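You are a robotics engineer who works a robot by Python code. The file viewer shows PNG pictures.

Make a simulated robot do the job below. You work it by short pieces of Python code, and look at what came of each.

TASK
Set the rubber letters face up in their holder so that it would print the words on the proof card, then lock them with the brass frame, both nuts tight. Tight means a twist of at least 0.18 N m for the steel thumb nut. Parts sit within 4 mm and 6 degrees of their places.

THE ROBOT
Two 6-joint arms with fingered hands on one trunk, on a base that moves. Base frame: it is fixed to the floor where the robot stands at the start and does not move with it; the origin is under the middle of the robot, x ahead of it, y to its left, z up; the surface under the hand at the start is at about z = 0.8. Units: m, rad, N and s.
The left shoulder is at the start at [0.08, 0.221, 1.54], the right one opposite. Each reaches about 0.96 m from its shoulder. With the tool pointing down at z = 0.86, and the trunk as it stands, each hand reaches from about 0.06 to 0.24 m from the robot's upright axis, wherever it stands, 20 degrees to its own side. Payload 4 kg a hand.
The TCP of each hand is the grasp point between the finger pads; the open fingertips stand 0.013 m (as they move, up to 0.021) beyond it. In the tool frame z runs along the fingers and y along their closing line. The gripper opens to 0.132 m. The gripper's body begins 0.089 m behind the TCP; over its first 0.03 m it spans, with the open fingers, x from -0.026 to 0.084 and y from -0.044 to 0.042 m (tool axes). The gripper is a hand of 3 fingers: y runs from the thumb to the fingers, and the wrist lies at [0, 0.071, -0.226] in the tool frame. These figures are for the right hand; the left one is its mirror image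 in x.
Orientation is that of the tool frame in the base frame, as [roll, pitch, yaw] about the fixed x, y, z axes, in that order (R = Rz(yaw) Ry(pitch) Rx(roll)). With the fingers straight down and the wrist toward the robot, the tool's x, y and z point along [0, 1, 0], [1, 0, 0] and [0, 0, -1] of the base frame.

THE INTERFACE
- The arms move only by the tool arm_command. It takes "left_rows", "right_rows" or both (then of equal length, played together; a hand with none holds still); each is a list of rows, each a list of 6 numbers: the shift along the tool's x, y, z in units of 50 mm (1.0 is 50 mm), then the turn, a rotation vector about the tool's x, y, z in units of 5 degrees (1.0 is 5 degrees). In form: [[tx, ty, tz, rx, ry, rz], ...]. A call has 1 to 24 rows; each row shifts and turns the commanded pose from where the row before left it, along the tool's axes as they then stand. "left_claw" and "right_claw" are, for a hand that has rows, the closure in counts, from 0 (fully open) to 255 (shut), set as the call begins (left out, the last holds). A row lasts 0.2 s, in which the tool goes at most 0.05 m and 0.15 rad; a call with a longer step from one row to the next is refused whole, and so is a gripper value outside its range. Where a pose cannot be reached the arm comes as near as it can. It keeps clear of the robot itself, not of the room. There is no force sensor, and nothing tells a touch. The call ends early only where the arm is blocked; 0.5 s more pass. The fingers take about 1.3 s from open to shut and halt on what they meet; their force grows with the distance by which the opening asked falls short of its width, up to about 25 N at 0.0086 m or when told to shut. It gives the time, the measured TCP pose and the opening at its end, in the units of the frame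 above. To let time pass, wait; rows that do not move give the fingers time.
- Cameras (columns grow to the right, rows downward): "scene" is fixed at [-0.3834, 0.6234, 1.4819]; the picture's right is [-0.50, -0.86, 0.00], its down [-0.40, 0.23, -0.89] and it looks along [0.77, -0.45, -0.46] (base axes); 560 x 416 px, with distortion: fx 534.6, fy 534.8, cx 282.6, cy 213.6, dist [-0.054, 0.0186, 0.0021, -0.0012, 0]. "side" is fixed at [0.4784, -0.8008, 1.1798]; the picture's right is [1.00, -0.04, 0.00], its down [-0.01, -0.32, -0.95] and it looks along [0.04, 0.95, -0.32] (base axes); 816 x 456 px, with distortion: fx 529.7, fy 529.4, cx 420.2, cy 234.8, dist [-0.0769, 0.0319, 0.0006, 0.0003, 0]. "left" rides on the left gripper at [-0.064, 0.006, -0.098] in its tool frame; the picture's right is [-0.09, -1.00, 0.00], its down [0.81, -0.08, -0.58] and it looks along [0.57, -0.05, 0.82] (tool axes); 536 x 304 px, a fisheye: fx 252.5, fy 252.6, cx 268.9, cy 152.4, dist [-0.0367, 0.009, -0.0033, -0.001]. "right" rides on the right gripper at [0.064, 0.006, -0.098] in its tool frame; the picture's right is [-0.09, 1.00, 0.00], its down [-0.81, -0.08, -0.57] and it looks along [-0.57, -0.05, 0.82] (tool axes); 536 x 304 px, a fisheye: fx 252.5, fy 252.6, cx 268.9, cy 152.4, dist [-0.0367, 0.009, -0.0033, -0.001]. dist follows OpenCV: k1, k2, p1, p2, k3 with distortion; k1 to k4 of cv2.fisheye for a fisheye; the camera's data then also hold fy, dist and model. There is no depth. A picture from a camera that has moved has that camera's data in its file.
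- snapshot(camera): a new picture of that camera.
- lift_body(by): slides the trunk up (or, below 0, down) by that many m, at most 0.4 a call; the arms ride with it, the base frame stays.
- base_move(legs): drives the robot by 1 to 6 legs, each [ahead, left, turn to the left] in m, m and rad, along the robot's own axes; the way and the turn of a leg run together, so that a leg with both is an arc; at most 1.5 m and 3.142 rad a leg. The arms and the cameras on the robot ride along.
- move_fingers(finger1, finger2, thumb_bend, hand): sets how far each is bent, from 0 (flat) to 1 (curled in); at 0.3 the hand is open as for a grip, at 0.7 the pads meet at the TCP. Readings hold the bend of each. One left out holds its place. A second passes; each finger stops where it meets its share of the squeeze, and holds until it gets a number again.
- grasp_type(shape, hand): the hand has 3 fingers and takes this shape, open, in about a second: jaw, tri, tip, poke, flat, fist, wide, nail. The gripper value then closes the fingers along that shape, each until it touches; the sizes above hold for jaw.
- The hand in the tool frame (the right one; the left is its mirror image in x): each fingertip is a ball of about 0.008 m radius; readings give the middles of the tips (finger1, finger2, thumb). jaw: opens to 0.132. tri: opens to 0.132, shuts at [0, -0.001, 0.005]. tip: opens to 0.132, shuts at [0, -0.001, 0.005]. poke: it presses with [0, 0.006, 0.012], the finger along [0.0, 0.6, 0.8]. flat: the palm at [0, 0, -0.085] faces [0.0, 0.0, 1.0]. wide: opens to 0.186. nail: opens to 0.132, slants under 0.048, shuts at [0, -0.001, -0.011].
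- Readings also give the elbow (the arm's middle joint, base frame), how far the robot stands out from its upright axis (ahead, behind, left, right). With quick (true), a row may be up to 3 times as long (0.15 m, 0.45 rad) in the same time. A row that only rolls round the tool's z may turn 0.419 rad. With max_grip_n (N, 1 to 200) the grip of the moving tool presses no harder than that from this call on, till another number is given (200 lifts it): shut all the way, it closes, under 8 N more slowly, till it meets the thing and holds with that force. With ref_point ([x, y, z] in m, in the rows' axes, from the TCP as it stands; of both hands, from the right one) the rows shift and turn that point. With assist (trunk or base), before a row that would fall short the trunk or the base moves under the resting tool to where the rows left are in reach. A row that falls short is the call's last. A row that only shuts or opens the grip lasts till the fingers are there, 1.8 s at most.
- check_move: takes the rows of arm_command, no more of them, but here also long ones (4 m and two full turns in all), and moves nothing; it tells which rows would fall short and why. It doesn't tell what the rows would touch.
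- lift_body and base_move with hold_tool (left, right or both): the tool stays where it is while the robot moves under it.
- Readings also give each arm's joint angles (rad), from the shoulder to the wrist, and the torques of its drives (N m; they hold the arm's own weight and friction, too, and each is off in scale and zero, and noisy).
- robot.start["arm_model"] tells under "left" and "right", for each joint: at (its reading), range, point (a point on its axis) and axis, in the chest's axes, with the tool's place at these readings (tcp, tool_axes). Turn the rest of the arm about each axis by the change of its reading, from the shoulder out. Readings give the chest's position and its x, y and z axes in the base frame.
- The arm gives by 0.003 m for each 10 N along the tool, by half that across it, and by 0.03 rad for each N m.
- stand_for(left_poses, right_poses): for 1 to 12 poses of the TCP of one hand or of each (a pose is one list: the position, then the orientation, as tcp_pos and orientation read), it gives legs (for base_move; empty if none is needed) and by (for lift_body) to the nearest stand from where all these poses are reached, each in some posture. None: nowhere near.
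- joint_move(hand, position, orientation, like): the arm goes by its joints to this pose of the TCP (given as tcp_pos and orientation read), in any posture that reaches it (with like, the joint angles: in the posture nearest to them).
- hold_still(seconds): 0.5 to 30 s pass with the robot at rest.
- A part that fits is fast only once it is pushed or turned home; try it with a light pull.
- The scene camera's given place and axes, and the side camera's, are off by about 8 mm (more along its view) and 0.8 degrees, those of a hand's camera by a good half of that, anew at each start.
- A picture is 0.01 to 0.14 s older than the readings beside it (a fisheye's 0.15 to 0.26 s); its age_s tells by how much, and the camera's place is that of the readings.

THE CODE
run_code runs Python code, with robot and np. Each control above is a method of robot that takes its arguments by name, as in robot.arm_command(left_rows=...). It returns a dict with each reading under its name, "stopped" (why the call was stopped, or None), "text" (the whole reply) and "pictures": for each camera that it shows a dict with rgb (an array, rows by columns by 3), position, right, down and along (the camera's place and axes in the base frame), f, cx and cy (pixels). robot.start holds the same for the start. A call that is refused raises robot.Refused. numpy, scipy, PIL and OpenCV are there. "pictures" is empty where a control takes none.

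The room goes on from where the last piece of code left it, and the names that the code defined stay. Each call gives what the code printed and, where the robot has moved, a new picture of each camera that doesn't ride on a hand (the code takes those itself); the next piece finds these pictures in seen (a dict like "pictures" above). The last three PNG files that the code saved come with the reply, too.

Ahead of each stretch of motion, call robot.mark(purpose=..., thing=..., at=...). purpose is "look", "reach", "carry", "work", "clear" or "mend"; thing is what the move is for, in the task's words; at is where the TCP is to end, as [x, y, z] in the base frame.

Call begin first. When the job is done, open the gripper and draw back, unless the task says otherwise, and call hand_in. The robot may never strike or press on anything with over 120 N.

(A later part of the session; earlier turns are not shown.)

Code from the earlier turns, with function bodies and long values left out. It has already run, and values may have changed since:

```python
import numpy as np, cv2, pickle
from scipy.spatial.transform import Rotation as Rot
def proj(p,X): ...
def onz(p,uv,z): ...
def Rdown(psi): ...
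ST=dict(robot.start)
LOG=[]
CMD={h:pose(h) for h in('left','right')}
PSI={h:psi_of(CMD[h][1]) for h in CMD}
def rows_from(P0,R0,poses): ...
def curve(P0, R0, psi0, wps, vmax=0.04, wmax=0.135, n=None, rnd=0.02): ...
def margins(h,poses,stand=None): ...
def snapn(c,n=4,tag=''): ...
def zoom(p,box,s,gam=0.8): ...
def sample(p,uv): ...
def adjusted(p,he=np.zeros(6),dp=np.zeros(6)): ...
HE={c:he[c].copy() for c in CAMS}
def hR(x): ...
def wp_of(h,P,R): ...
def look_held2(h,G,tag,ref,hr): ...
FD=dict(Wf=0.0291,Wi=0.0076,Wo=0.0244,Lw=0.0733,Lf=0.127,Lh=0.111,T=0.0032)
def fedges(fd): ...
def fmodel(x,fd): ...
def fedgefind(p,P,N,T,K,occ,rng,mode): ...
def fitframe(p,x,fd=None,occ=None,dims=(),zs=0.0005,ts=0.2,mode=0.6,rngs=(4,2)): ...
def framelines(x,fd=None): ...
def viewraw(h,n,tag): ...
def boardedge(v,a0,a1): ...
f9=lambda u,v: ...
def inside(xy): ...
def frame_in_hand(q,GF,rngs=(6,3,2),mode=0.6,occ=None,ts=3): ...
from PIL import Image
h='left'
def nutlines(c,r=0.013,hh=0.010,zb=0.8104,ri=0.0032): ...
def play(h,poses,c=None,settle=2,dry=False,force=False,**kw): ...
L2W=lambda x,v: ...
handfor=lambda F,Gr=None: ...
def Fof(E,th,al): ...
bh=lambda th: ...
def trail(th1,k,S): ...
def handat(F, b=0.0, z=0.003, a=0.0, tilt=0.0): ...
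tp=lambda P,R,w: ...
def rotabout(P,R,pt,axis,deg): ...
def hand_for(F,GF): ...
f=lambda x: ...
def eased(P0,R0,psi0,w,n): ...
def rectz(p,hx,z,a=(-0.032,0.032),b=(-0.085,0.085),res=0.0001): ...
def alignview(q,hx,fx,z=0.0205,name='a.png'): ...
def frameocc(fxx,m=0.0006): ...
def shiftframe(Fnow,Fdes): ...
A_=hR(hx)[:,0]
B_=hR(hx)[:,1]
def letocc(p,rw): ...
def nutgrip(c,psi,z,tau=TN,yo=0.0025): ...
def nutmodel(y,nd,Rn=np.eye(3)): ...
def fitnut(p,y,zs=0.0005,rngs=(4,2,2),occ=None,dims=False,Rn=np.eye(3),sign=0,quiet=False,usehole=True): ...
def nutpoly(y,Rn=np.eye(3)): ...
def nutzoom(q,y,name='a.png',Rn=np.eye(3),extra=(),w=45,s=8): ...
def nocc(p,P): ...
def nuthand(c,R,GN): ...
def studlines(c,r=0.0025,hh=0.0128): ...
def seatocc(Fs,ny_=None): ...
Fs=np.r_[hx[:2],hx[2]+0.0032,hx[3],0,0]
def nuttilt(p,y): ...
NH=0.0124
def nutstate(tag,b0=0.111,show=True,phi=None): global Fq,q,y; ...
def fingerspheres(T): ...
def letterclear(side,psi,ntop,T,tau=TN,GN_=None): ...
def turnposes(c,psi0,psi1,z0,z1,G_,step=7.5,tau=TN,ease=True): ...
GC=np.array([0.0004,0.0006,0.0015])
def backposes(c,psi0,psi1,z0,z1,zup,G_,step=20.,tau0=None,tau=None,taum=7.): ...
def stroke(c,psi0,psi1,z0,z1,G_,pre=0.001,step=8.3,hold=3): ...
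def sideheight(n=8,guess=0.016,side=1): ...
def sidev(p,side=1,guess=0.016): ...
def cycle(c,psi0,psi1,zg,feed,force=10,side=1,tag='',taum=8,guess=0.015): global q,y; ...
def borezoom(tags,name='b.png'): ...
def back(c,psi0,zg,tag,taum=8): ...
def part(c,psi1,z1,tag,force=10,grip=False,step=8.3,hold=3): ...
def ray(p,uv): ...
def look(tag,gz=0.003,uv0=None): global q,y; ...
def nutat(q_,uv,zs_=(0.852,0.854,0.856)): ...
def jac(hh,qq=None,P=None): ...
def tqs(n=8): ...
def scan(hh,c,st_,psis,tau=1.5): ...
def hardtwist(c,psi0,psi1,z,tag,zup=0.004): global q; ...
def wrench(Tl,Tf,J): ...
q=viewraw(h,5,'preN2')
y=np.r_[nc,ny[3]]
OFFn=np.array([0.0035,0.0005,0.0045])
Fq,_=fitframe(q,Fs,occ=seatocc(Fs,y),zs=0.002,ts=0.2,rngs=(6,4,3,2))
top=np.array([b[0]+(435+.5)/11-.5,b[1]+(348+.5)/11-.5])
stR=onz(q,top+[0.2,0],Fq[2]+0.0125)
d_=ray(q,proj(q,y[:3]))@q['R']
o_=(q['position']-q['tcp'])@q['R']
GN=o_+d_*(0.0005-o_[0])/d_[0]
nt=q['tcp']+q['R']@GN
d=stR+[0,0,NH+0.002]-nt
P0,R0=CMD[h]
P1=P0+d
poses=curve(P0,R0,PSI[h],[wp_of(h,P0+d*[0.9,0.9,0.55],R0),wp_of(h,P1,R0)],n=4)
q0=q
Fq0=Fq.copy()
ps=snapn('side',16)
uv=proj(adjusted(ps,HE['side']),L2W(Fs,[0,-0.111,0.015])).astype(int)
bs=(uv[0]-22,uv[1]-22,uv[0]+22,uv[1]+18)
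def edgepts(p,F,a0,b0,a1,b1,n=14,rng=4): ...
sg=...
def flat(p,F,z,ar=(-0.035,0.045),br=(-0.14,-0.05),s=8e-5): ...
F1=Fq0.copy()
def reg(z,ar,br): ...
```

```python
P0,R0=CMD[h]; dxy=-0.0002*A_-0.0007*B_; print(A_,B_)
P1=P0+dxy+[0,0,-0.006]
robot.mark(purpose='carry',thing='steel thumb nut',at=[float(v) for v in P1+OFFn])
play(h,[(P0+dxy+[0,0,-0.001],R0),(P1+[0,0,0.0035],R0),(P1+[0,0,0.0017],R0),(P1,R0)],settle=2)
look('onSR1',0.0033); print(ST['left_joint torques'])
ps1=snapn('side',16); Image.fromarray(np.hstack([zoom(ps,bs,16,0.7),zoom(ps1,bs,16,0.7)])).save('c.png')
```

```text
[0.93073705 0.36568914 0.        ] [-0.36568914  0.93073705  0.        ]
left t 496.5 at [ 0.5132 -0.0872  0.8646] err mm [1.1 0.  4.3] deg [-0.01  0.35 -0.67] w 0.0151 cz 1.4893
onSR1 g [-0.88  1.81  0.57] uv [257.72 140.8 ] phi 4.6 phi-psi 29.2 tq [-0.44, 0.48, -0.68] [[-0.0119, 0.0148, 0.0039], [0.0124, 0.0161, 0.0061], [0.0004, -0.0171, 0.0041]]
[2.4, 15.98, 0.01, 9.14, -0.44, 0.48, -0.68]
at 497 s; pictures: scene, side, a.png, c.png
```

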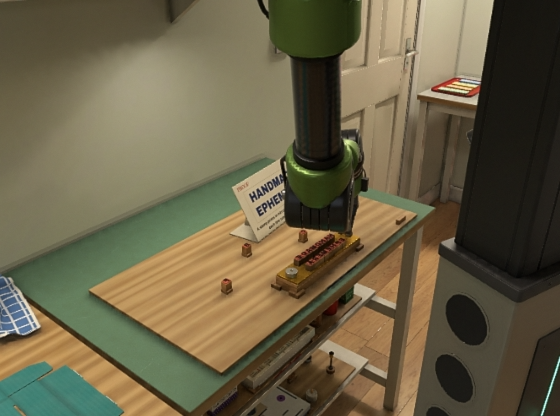

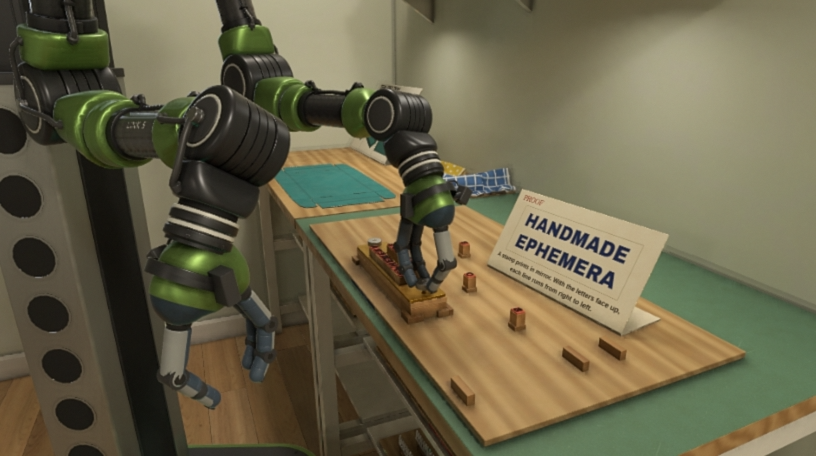

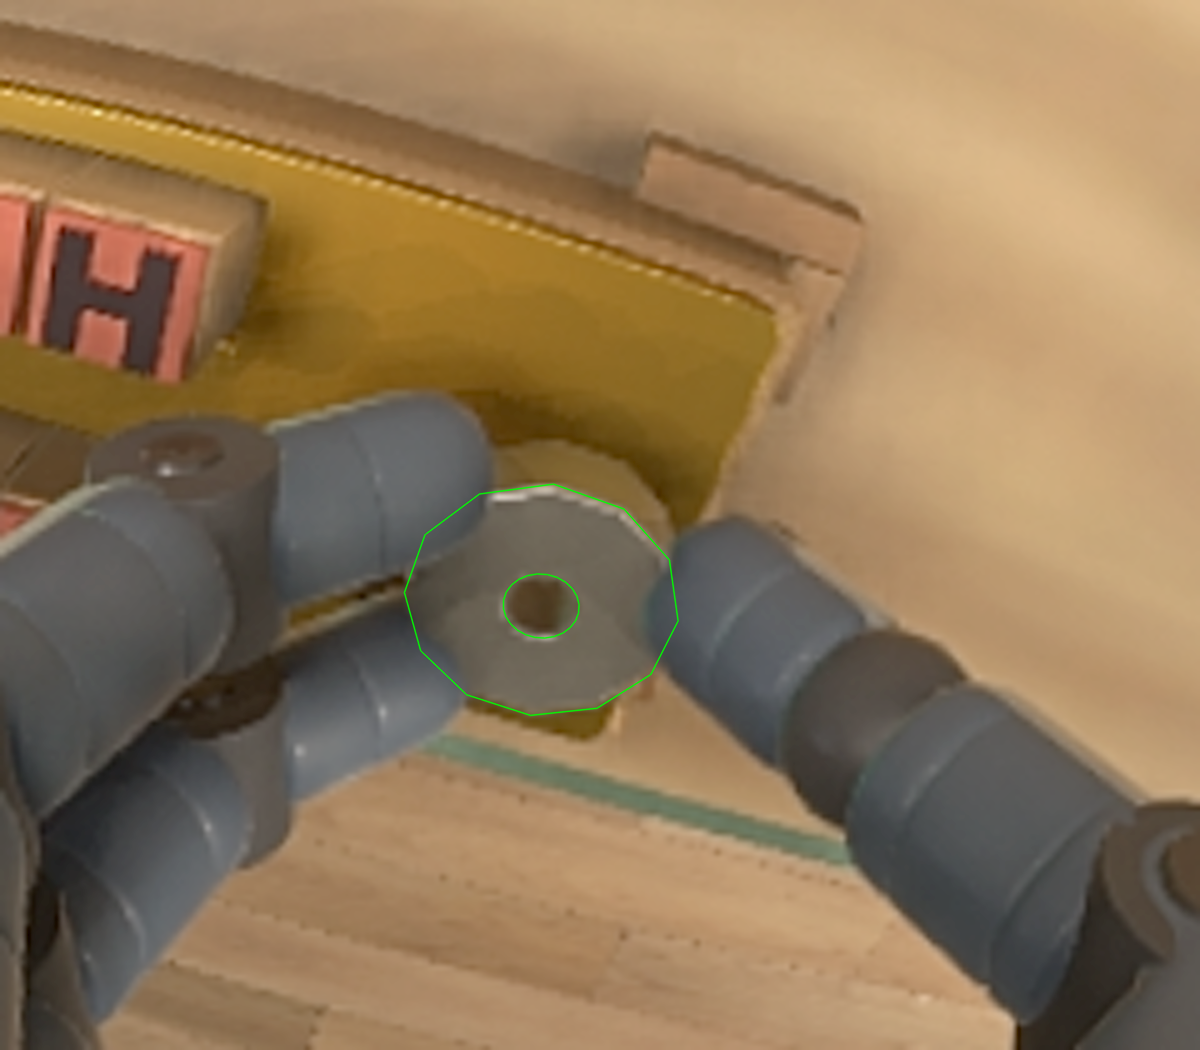

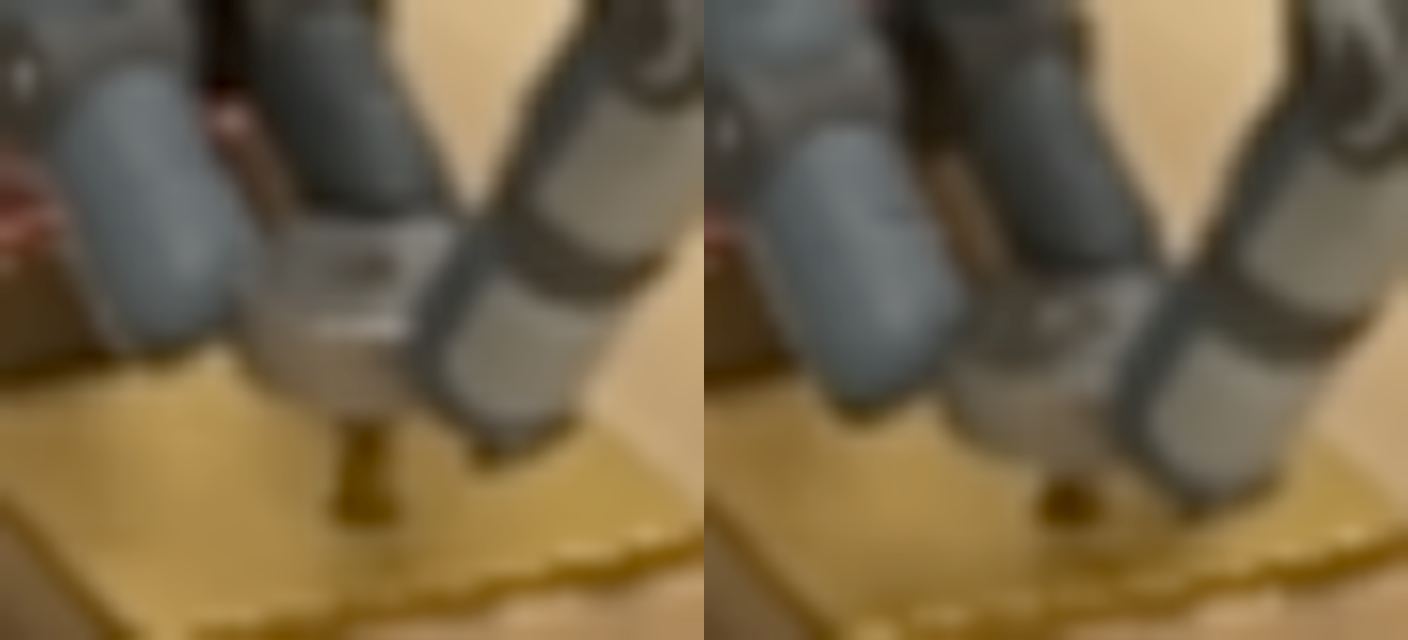

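```python
J=jac('left'); print(J.round(3))
tf=np.array([0,0,0,0,-0.02,0.3,-0.47]); tl=np.array(ST['left_joint torques'])
print(np.linalg.lstsq(J[:3,4:].T,(tl-tf)[4:],rcond=0.05)[0])
for t in('atSL','onSL1','onSL2','onSL3'):
    p=[k for k in LOG if k['tag']==t][-1]['view']; yy=fitnut(p,np.r_[p['tcp']+p['R']@GC,5],zs=0.002,rngs=(8,4,2),occ=nocc,quiet=True); print(t,p['cmd'][0].round(4),p['tcp'],proj(p,yy[:3]).round(2),p['tips'].tolist())
q1=q; F2=F1.copy(); F2[:3]+=(q['tcp']-[k for k in LOG if k['tag']=='atSR'][-1]['view']['tcp'])-(P1-P0); F1s=F1; F1=F2
print('corner',reg(0,(0.018,0.030),(-0.128,-0.116)))
print('H',reg(0.0183,(0.008,0.025),(-0.073,-0.052)))
print('A',reg(0.0183,(0.008,0.025),(-0.055,-0.035)))
print('cleat',reg(-0.023,(0.03,0.045),(-0.142,-0.10)))
Image.fromarray(np.hstack([zoom(p_,(222,100,294,175),10,0.8) for p_ in([k for k in LOG if k['tag']=='atSR'][-1]['view'],q)])).save('a.png')
```

```text
[[ 0.366  0.457  0.     0.194 -0.154  0.174 -0.074]
 [ 0.376 -0.423  0.    -0.181 -0.167 -0.146 -0.052]
 [ 0.002  0.525 -0.     0.405  0.014  0.062 -0.   ]
 [-0.003 -0.677  0.    -0.677 -0.736 -0.668 -0.356]
 [-0.002 -0.736  0.    -0.736  0.677 -0.725  0.508]
 [ 1.    -0.003  0.    -0.003  0.     0.167  0.785]]
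[1.797814   0.92519173 0.07738032]
atSL [0.4286 0.1227 0.8717] [0.4312 0.1203 0.8706] [259.8  141.95] [[-0.0113, 0.0138, 0.0055], [0.0119, 0.0156, 0.0057], [0.0005, -0.019, 0.0033]]
onSL1 [0.429  0.1229 0.8667] [0.4305 0.1202 0.8666] [259.83 141.9 ] [[-0.0113, 0.0138, 0.0055], [0.0119, 0.0156, 0.0057], [0.0005, -0.019, 0.0033]]
onSL2 [0.429  0.1229 0.8627] [0.4324 0.1209 0.8612] [259.84 141.94] [[-0.0113, 0.0138, 0.0055], [0.0119, 0.0156, 0.0057], [0.0005, -0.019, 0.0033]]
onSL3 [0.429  0.1229 0.8592] [0.4312 0.1207 0.8612] [260.68 143.28] [[-0.0113, 0.0138, 0.0055], [0.0124, 0.0157, 0.0044], [0.0, -0.0188, 0.0052]]
corner cc 0.940 shift a -0.31 b -1.02
H cc 0.915 shift a -0.14 b -0.83
A cc 0.936 shift a -0.09 b -0.85
cleat cc 0.921 shift a 0.07 b -0.61
at 497 s; pictures: a.png
```

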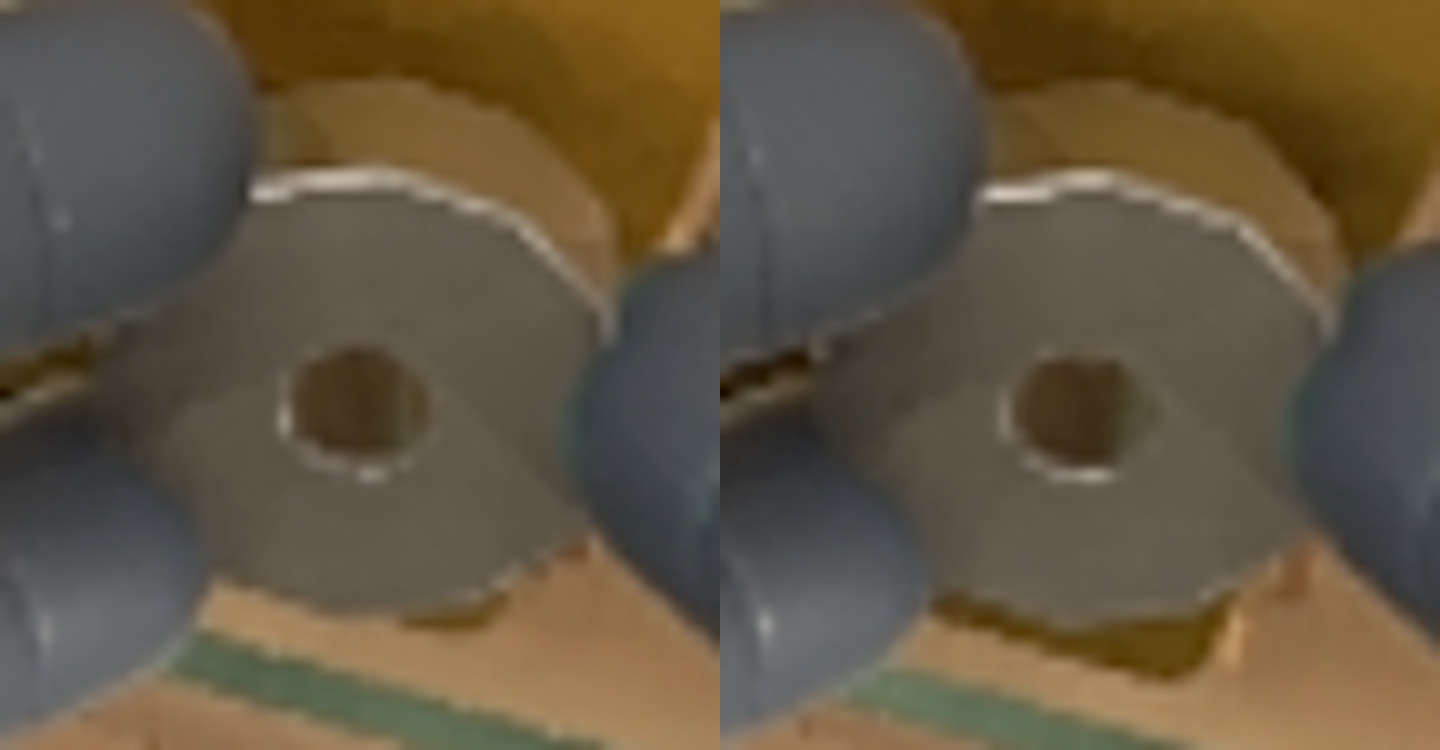

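```python
P0,R0=CMD[h]; dxy=-0.0006*A_
P1=P0+dxy+[0,0,-0.0042]
robot.mark(purpose='carry',thing='steel thumb nut',at=[float(v) for v in P1+OFFn])
play(h,[(P0+dxy+[0,0,-0.001],R0),(P1+[0,0,0.0016],R0),(P1,R0)],settle=2)
look('onSR2',0.0033); print(ST['left_joint torques'])
ps2=snapn('side',16); Image.fromarray(np.hstack([zoom(p_,bs,12,0.7) for p_ in(ps,ps1,ps2)])).save('c.png')
Image.fromarray(np.hstack([zoom(p_,(222,100,294,175),10,0.7) for p_ in(q1,q)])).save('b.png')
```

```text
left t 497.6 at [ 0.5129 -0.0863  0.8612] err mm [1.4 1.2 5.1] deg [ 0.03  0.3  -0.67] w 0.0152 cz 1.4894
onSR2 g [-1.57  1.81 -0.53] uv [257.75 140.82] phi 4.4 phi-psi 29.1 tq [-0.07, 0.06, -0.43] [[-0.0119, 0.0148, 0.0039], [0.0124, 0.0161, 0.0061], [0.0004, -0.0171, 0.0041]]
[0.86, 13.23, 0.39, 7.52, -0.07, 0.06, -0.43]
at 498 s; pictures: scene, side, a.png, c.png, b.png
```

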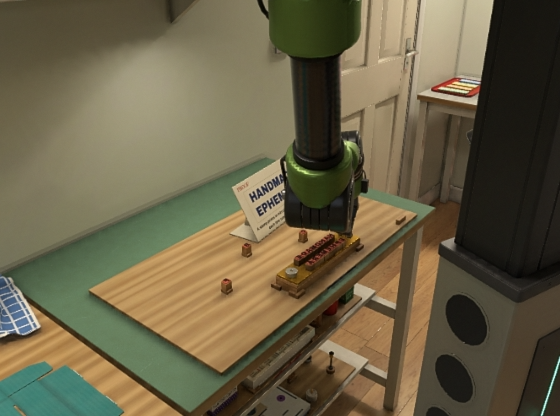

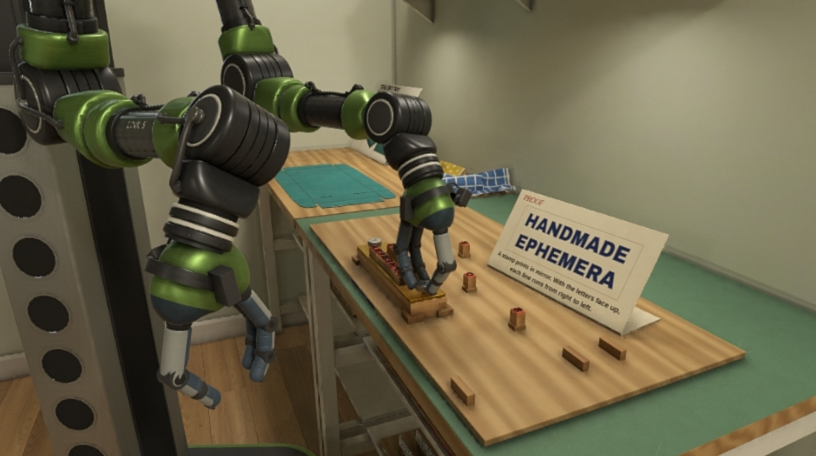

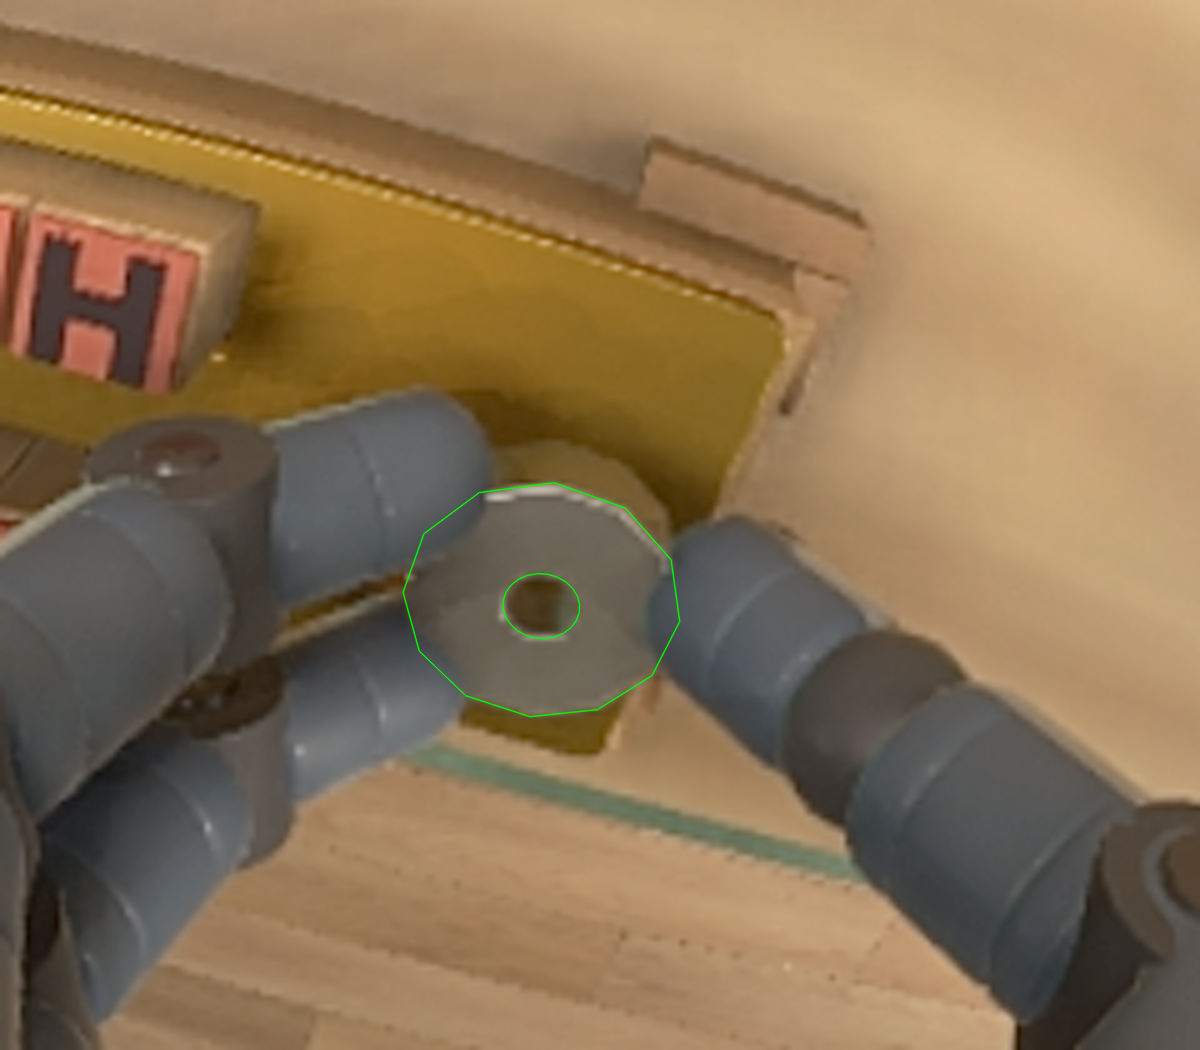

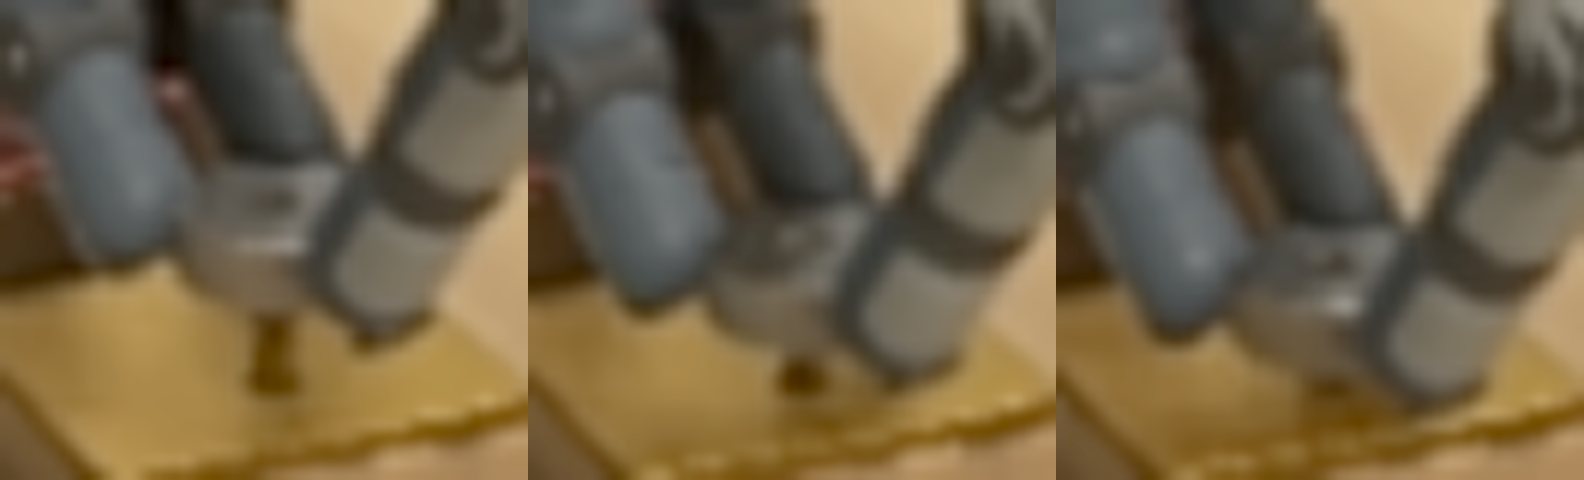

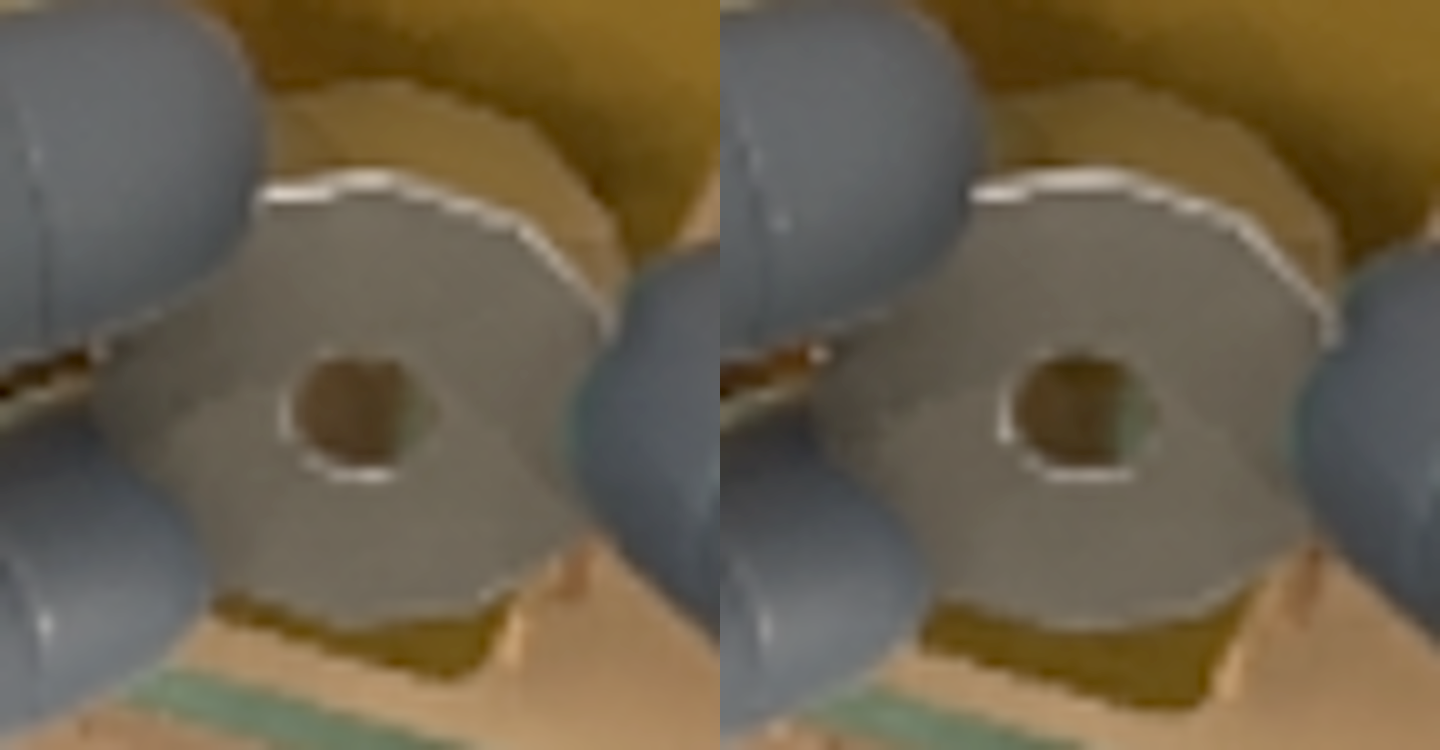

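```python
P0,R0=CMD[h]; G1=np.array([0.0007,0.0018,0.003]); cR=P0+R0@G1; print(cR)
poses=turnposes(cR,126,-210,P0[2]-0.0005,P0[2]-0.0016,G1,step=8.0,tau=1.5)
print(play(h,poses,dry=True)); m=margins(h,poses); print(np.array([x[2] for x in m])[::4].round(2))
rows=rows_from(*CMD[h],poses); print(len(rows))
Tn=np.array([[-0.012,0.0145,0.005],[0.012,0.0145,0.005],[0,-0.0185,0.004]])
for zt in(0.0195,0.0175,0.0165):
    print(zt,' '.join('%5.1f'%(letterclear(-1,ps_,zt-0.0015,Tn,1.5,GC)*1000) for ps_ in range(126,-211,-14)))
print('      ',' '.join('%5d'%p for p in range(126,-211,-14)))
```

```text
[ 0.50987933 -0.08634756  0.8531182 ]
left rows 46 least margin 0.113 joint 5 row 22 jump 0.18 end [-0.8   0.23  0.    1.3  -0.22 -0.89 -2.79] step mm 0.5 deg 8.0
every row is in reach
[[-0.74  0.23  0.    1.31  0.21 -0.89  2.81]
 [-0.68  0.28  0.    1.23  0.55 -1.09  2.15]
 [-0.65  0.38  0.    1.09  0.68 -1.4   1.62]
 [-0.66  0.51  0.    0.89  0.62 -1.67  1.15]
 [-0.7   0.63  0.    0.67  0.41 -1.84  0.66]
 [-0.76  0.72  0.    0.51  0.1  -1.89  0.15]
 [-0.81  0.69  0.    0.56 -0.22 -1.89 -0.34]
 [-0.86  0.58  0.    0.76 -0.5  -1.79 -0.85]
 [-0.89  0.45  0.    0.97 -0.65 -1.58 -1.33]
 [-0.89  0.33  0.    1.15 -0.65 -1.28 -1.81]
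 [-0.84  0.25  0.    1.27 -0.43 -0.99 -2.4 ]]
44
0.0195   3.2   3.6   3.4   3.5   3.6   6.2  10.5  16.3  20.8  20.2  13.6   8.5   5.3   3.8   5.5   3.8   5.6   9.0  14.2  20.8  19.2  14.3   8.8   5.1   3.0
0.0175   1.6   2.0   1.8   1.9   2.1   4.9   9.5  15.8  20.8  19.7  12.6   7.3   3.9   2.1   4.2   2.2   4.1   7.8  13.3  20.4  19.2  13.8   7.7   3.7   1.4
0.0165   0.9   1.3   1.1   1.2   1.4   4.3   9.0  15.6  20.8  19.4  12.2   6.8   3.2   1.3   3.5   1.4   3.5   7.3  12.9  20.2  19.2  13.5   7.2   3.0   0.7
         126   112    98    84    70    56    42    28    14     0   -14   -28   -42   -56   -70   -84   -98  -112  -126  -140  -154  -168  -182  -196  -210
at 498 s; pictures: scene, side
```

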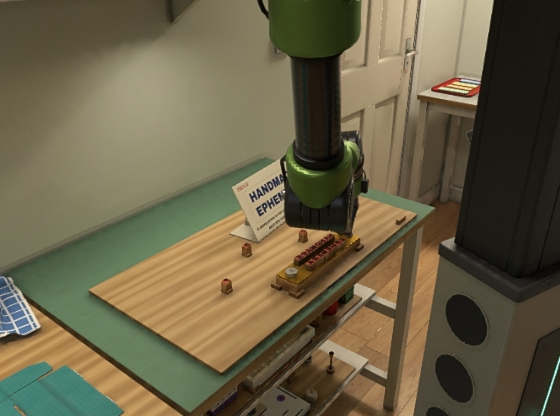

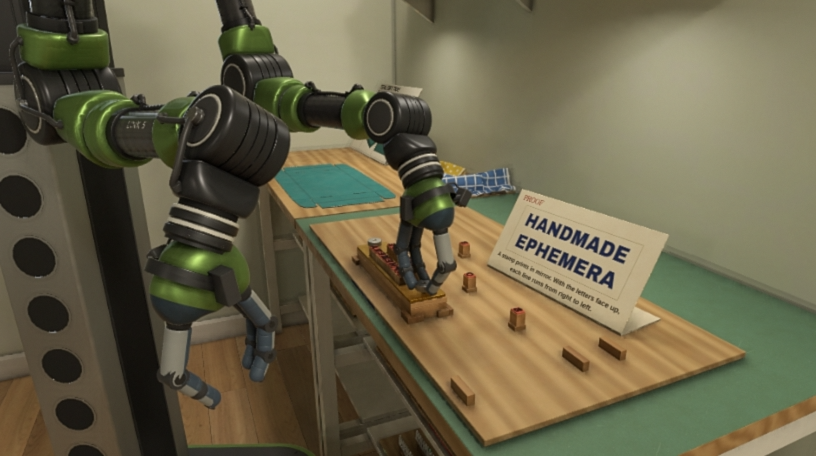

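```python
r_=robot.check_move(left_rows=rows_from(*CMD[h],poses[1::2]))['text'].split('\n')[0]; print(r_); assert 'short' not in r_
robot.mark(purpose='work',thing='steel thumb nut',at=[float(v) for v in poses[-1][0]+OFFn])
play(h,poses,settle=2,max_grip_n=10)
look('turnR1',0.003); print(ST['left_joint torques'])
ps3=snapn('side',16); Image.fromarray(np.hstack([zoom(p_,bs,16,0.7) for p_ in(ps2,ps3)])).save('c.png')
borezoom(['turnL1','turnL2','onSR2','turnR1'])
```

```text
every row is in reach
left t 507.6 at [ 0.5138 -0.085   0.8591] err mm [1.9 1.7 4.6] deg [-0.03 -0.16 -0.72] w 0.014 cz 1.4892
turnR1 g [-1.56  1.62 -0.77] uv [258.14 141.16] phi 28.0 phi-psi 28.7 tq [-0.59, 0.16, -0.73] [[-0.0124, 0.0137, 0.0049], [0.0122, 0.0153, 0.0056], [0.0003, -0.0174, 0.0042]]
[2.35, 13.56, -0.38, 7.84, -0.59, 0.16, -0.73]
at 508 s; pictures: scene, side, a.png, c.png, b.png
```

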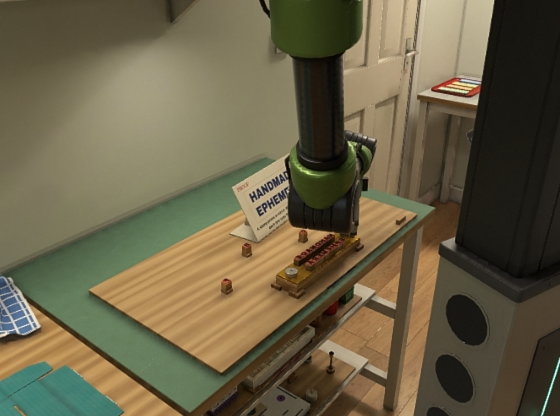

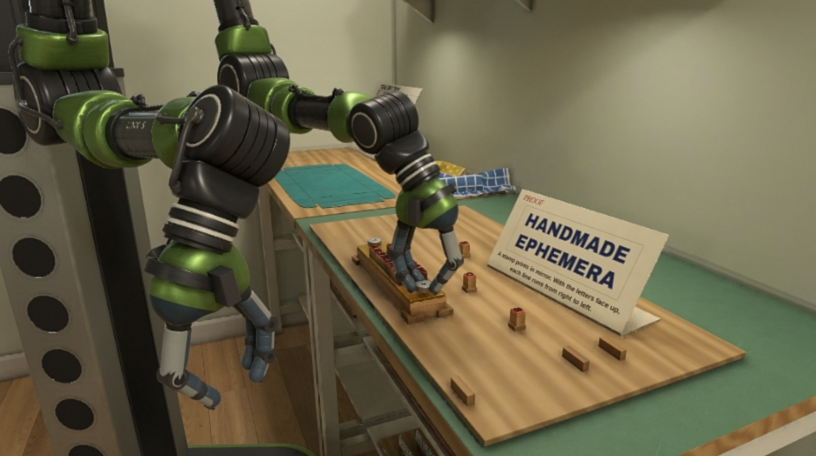

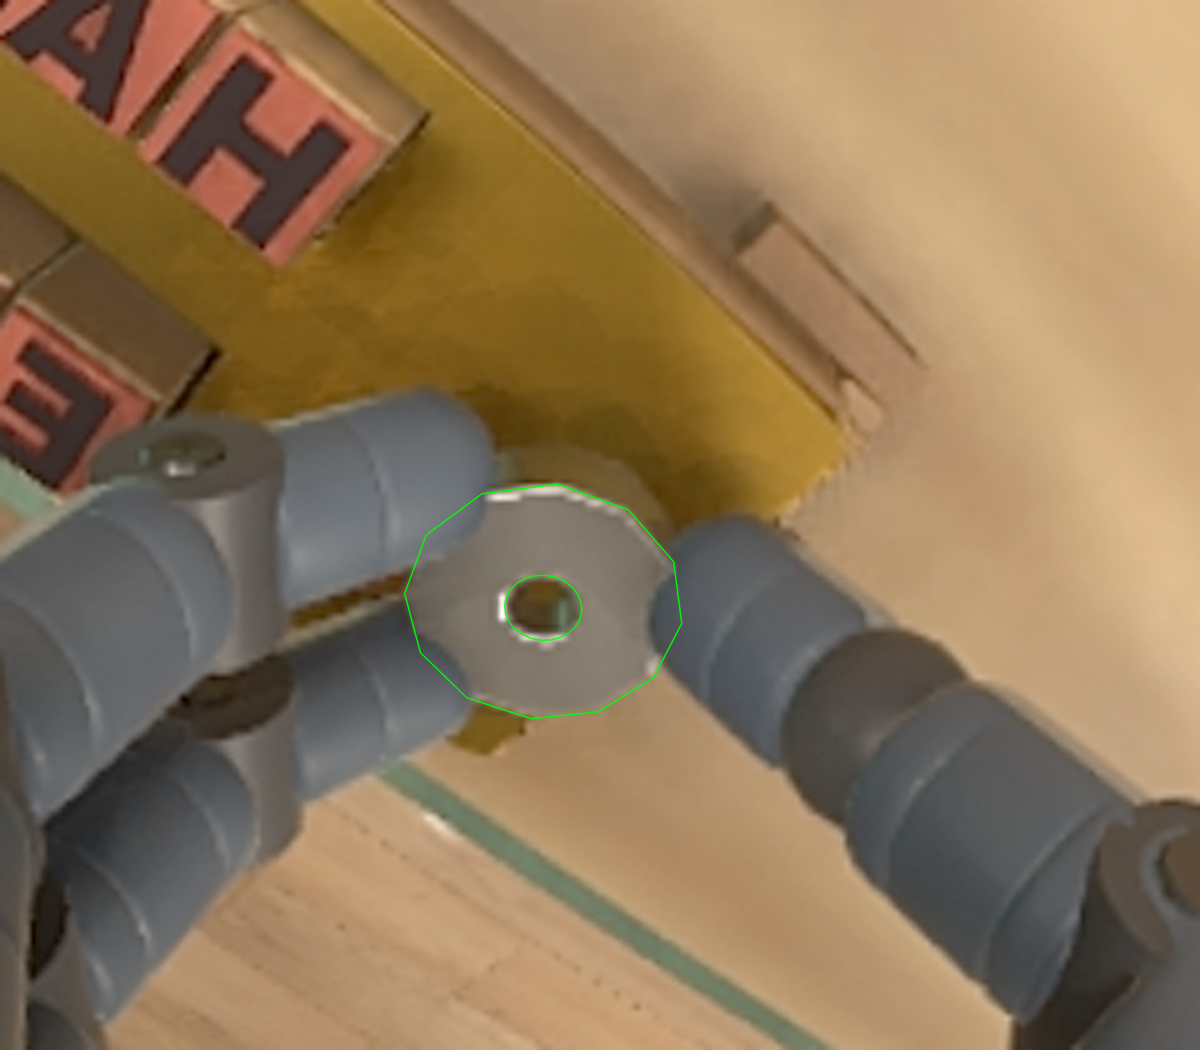

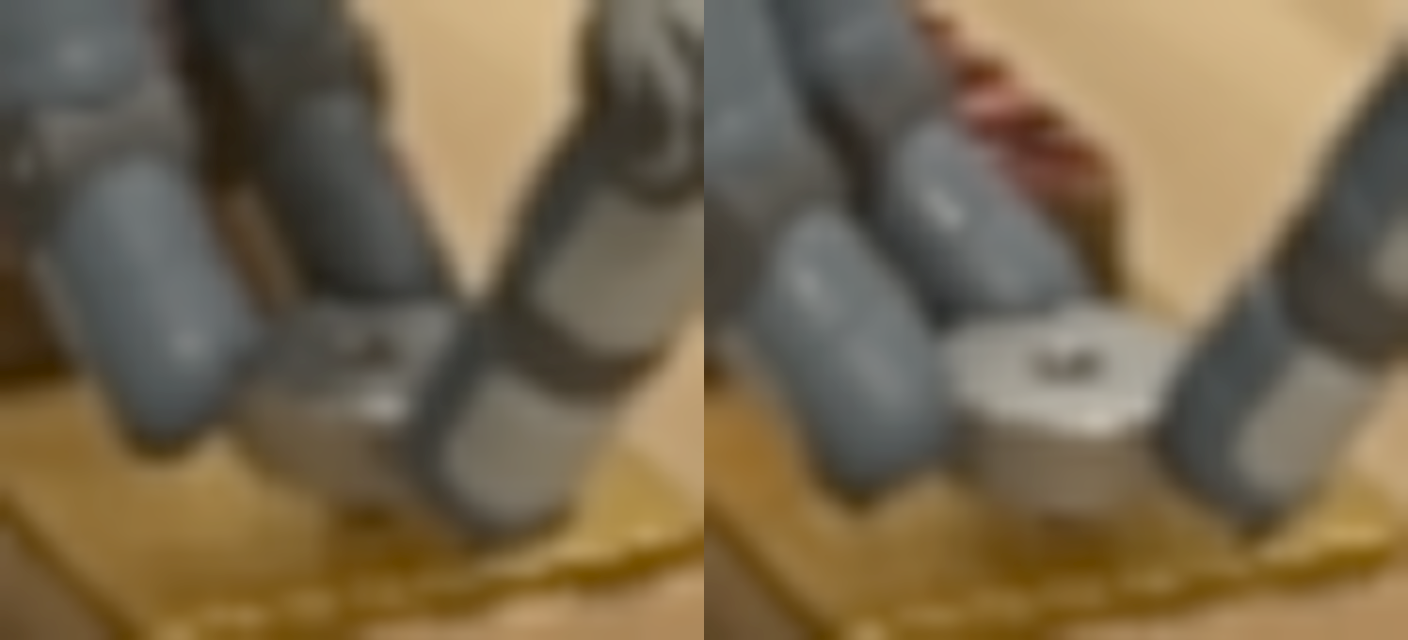

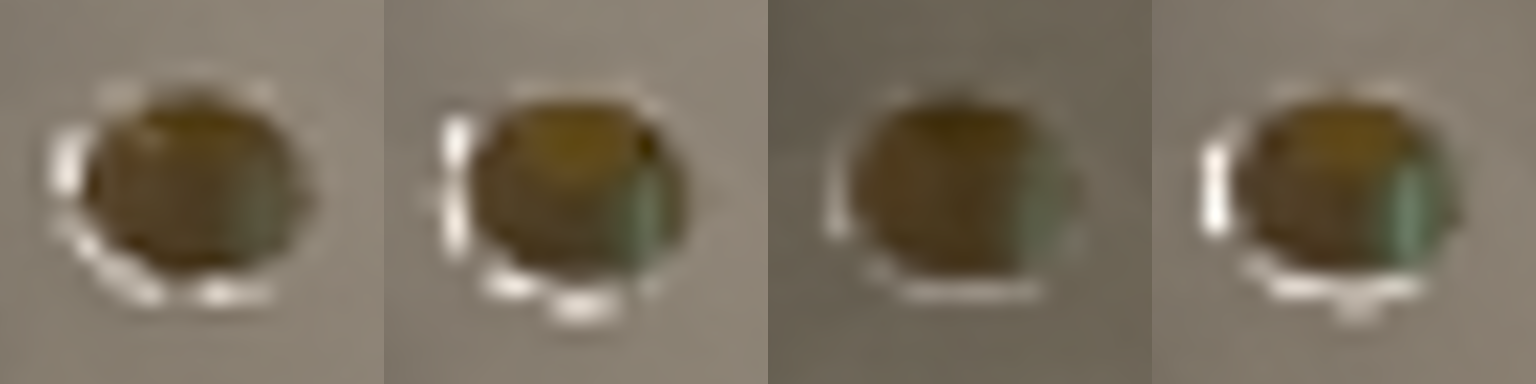

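```python
def Tclaw(c):
    w=np.interp(c,[127,196,255],[0.066,0.0305,0.0]); return np.array([[-0.012,w/2+0.0081,0.005],[0.012,w/2+0.0081,0.005],[0,-w/2-0.0092,0.004]])
pl=[126,120,112,100,90,80,70,60,50,-170,-180,-190,-200,-210]
print('               ',' '.join('%5d'%p for p in pl))
for c in(194,204):
  for tau in(1.5,4):
    for zt in(0.019,0.0175,0.0168):
        print(c,tau,'%.4f'%zt,' '.join('%5.1f'%(letterclear(-1,ps_,zt-0.0015,Tclaw(c),tau,GC)*1000) for ps_ in pl))
print('left ref', [round(letterclear(1,p_,0.0175-0.0015,Tclaw(194),1.5,GC)*1000,1) for p_ in(143,-200)])
```

```text
126   120   112   100    90    80    70    60    50  -170  -180  -190  -200  -210
194 1.5 0.0190   0.2  -0.4   0.0   0.1   1.8  -0.3   0.6   2.5   5.6  12.9   8.1   4.0   1.4  -0.1
194 1.5 0.0175  -0.4  -1.8  -1.3  -0.9   0.7  -1.7  -0.6   1.5   4.8  12.7   7.4   3.1   0.3  -1.3
194 1.5 0.0168  -0.9  -2.4  -1.8  -1.4   0.3  -2.3  -1.2   1.1   4.5  12.7   7.2   2.8  -0.1  -1.9
194 4 0.0190   0.9   0.5   1.5   0.9   3.1   0.8   1.6   3.7   6.6  13.1   8.7   5.1   2.5   0.7
194 4 0.0175   0.2  -0.3   0.2   0.2   2.0  -0.2   0.7   2.7   5.7  12.9   8.1   4.2   1.6   0.0
194 4 0.0168  -0.0  -0.9  -0.4  -0.2   1.5  -0.8   0.2   2.2   5.3  12.8   7.8   3.7   1.1  -0.5
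204 1.5 0.0190   1.0   0.2   1.0   0.7   2.7   0.4   1.3   3.3   6.3  13.1   8.3   4.7   2.2   0.6
204 1.5 0.0175  -0.1  -1.0  -0.1  -0.4   1.8  -0.7   0.3   2.4   5.6  12.8   7.7   4.0   1.2  -0.5
204 1.5 0.0168  -0.6  -1.5  -0.5  -0.8   1.4  -1.2  -0.2   2.1   5.2  12.6   7.5   3.5   0.8  -1.0
204 4 0.0190   2.2   1.6   2.3   2.0   3.9   1.8   2.6   4.4   7.1  13.3   9.1   5.7   3.3   1.9
204 4 0.0175   1.0   0.4   1.2   0.8   2.9   0.6   1.4   3.4   6.4  13.1   8.4   4.8   2.3   0.7
204 4 0.0168   0.5  -0.2   0.7   0.3   2.5   0.0   1.0   3.0   6.0  13.0   8.1   4.5   1.8   0.2
left ref [np.float64(1.6), np.float64(7.7)]
at 508 s; pictures: none, as the robot has not moved
```

```python
TN=2.5
def backR(psi0,zg,tag,tau=None,c=204,lift=0.015):
    tau=TN if tau is None else tau
    tau0=np.degrees(-Rot.from_matrix(Rdown(PSI[h]).T@CMD[h][1]).as_rotvec()[0])
    poses=[CMD[h]]+backposes(cR,PSI[h],psi0,CMD[h][0][2],zg,zg+lift,GC,tau0=tau0,tau=tau,taum=7)
    m=margins(h,poses); assert min(x[0] for x in m)>0.02,[round(x[0],2) for x in m]
    r_=robot.check_move(left_rows=rows_from(*CMD[h],poses)[:24])['text'].split('\n')[0]; assert 'short' not in r_,r_
    robot.mark(purpose='reach',thing='steel thumb nut',at=[float(v) for v in poses[-1][0]+OFFn])
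    play(h,poses,c=c,settle=1,quick=True); look(tag,0.002); print(ST['left_joint torques'])
backR(126,0.8549,'backR2')
ps4=snapn('side',16); Image.fromarray(np.hstack([zoom(p_,bs,16,0.7) for p_ in(ps3,ps4)])).save('c.png')
```

```text
Traceback (most recent call last):
  File "code275", line 10, in <module>
    backR(126,0.8549,'backR2')
    ~~~~~^^^^^^^^^^^^^^^^^^^^^
  File "code275", line 6, in backR
    m=margins(h,poses); assert min(x[0] for x in m)>0.02,[round(x[0],2) for x in m]
                               ^^^^^^^^^^^^^^^^^^^^^^^^^
AssertionError: [np.float64(0.21), np.float64(0.24), np.float64(0.41), np.float64(0.7), np.float64(0.75), np.float64(0.57), np.float64(0.4), np.float64(0.25), np.float64(0.14), np.float64(0.06), np.float64(0.02), np.float64(0.02), np.float64(0.07), np.float64(0.16), np.float64(0.28), np.float64(0.43), np.float64(0.6), np.float64(0.78), np.float64(0.61), np.float64(0.31), np.float64(0.14), np.float64(0.12)]
at 508 s; pictures: none, as the robot has not moved
```

```python
for lift,taum in((0.015,7),(0.015,11),(0.015,3),(0.010,7),(0.010,10),(0.008,7)):
    poses=backposes(cR,PSI[h],126,CMD[h][0][2],0.8549,0.8549+lift,GC,tau0=1.5,tau=2.5,taum=taum); m=margins(h,poses); k=int(np.argmin([x[0] for x in m]))
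    cl=[]
    C,r=fingerspheres(Tclaw(204))
    for P,R in poses:
        X=P+[0,0,Fs[2]+0.0186-0.8545]+np.r_[(L2W(Fs,[0,-0.111,0])-cR)[:2],0]+C@R.T; Xl=(X-Fs[:3])@hR(Fs)
        cl.append(min((np.linalg.norm(np.maximum(np.abs(Xl-[s_*0.0162,0,0.009])-[0.0076,0.0722,0.0093],0),axis=1)-r).min() for s_ in(1,-1)))
    print(lift,taum,'margin %.3f j%d'%(m[k][0],m[k][1]),m[k][2].round(2),'dq max',np.abs(np.diff([x[2] for x in m],axis=0)).max(0).round(2),(np.array(cl)*1000).round(0))
```

```text
0.015 7 margin 0.019 j5 [-0.78  0.57  0.    0.84 -0.07 -1.99 -0.14] dq max [0.03 0.06 0.   0.09 0.19 0.18 0.36] [ 1.  6. 12. 18. 24. 20. 14. 10. 10. 10. 13. 18. 25. 20. 15. 12. 12. 12.  9.  4.  1.]
0.015 11 margin 0.034 j5 [-0.78  0.5   0.    0.96 -0.07 -1.97 -0.14] dq max [0.03 0.06 0.   0.09 0.17 0.18 0.35] [ 1.  6. 12. 18. 24. 20. 13.  9.  9.  8. 11. 17. 25. 21. 15. 12. 12. 12.  9.  4.  1.]
0.015 3 margin 0.024 j5 [-0.79  0.65  0.    0.68 -0.08 -1.98 -0.13] dq max [0.03 0.07 0.   0.11 0.2  0.19 0.36] [ 1.  6. 12. 17. 24. 20. 15. 11. 12. 11. 14. 19. 26. 20. 15. 12. 12. 12.  9.  4.  1.]
0.01 7 margin 0.039 j5 [-0.78  0.58  0.    0.81 -0.07 -1.97 -0.13] dq max [0.03 0.06 0.   0.1  0.19 0.18 0.36] [ 1.  5. 10. 16. 23. 18. 11.  7.  7.  6.  9. 16. 24. 18. 13.  9.  9.  8.  7.  3.  1.]
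0.01 10 margin 0.047 j5 [-0.78  0.52  0.    0.91 -0.07 -1.96 -0.14] dq max [0.03 0.06 0.   0.09 0.17 0.18 0.36] [ 1.  5. 10. 16. 23. 17. 10.  6.  6.  5.  8. 15. 24. 19. 13.  9.  9.  8.  7.  3.  1.]
0.008 7 margin 0.047 j5 [-0.78  0.58  0.    0.8  -0.07 -1.96 -0.13] dq max [0.03 0.06 0.   0.1  0.19 0.18 0.36] [ 1.  4.  9. 15. 22. 17. 10.  5.  6.  5.  8. 15. 24. 18. 12.  8.  8.  7.  6.  3.  1.]
at 508 s; pictures: none, as the robot has not moved
```

```python
def backR(psi0,zg,tag,tau=None,c=204,lift=0.010):
    tau=TN if tau is None else tau
    tau0=np.degrees(-Rot.from_matrix(Rdown(PSI[h]).T@CMD[h][1]).as_rotvec()[0])
    poses=[CMD[h]]+backposes(cR,PSI[h],psi0,CMD[h][0][2],zg,zg+lift,GC,tau0=tau0,tau=tau,taum=10)
    m=margins(h,poses); assert min(x[0] for x in m)>0.03,[round(x[0],2) for x in m]
    r_=robot.check_move(left_rows=rows_from(*CMD[h],poses)[:24])['text'].split('\n')[0]; assert 'short' not in r_,r_
    robot.mark(purpose='reach',thing='steel thumb nut',at=[float(v) for v in poses[-1][0]+OFFn])
    play(h,poses,c=c,settle=1,quick=True); look(tag,0.002); print(ST['left_joint torques'])
backR(126,0.8549,'backR2')
ps4=snapn('side',16); Image.fromarray(np.hstack([zoom(p_,bs,16,0.7) for p_ in(ps3,ps4)])).save('c.png')
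```

```text
left t 513.3 at [ 0.5115 -0.0857  0.86  ] err mm [0.9 1.  5.1] deg [-0.36  0.1  -0.44] w 0.0279 cz 1.4895
backR2 g [-1.52  0.91 -0.19] uv [259.73 140.67] phi 27.8 phi-psi 22.3 tq [-0.19, 0.43, -0.43] [[-0.0117, 0.0203, 0.0042], [0.0122, 0.0201, 0.0053], [0.0, -0.0223, 0.0043]]
[1.0, 14.57, -0.37, 8.4, -0.19, 0.43, -0.43]
at 513 s; pictures: scene, side, a.png, c.png
```

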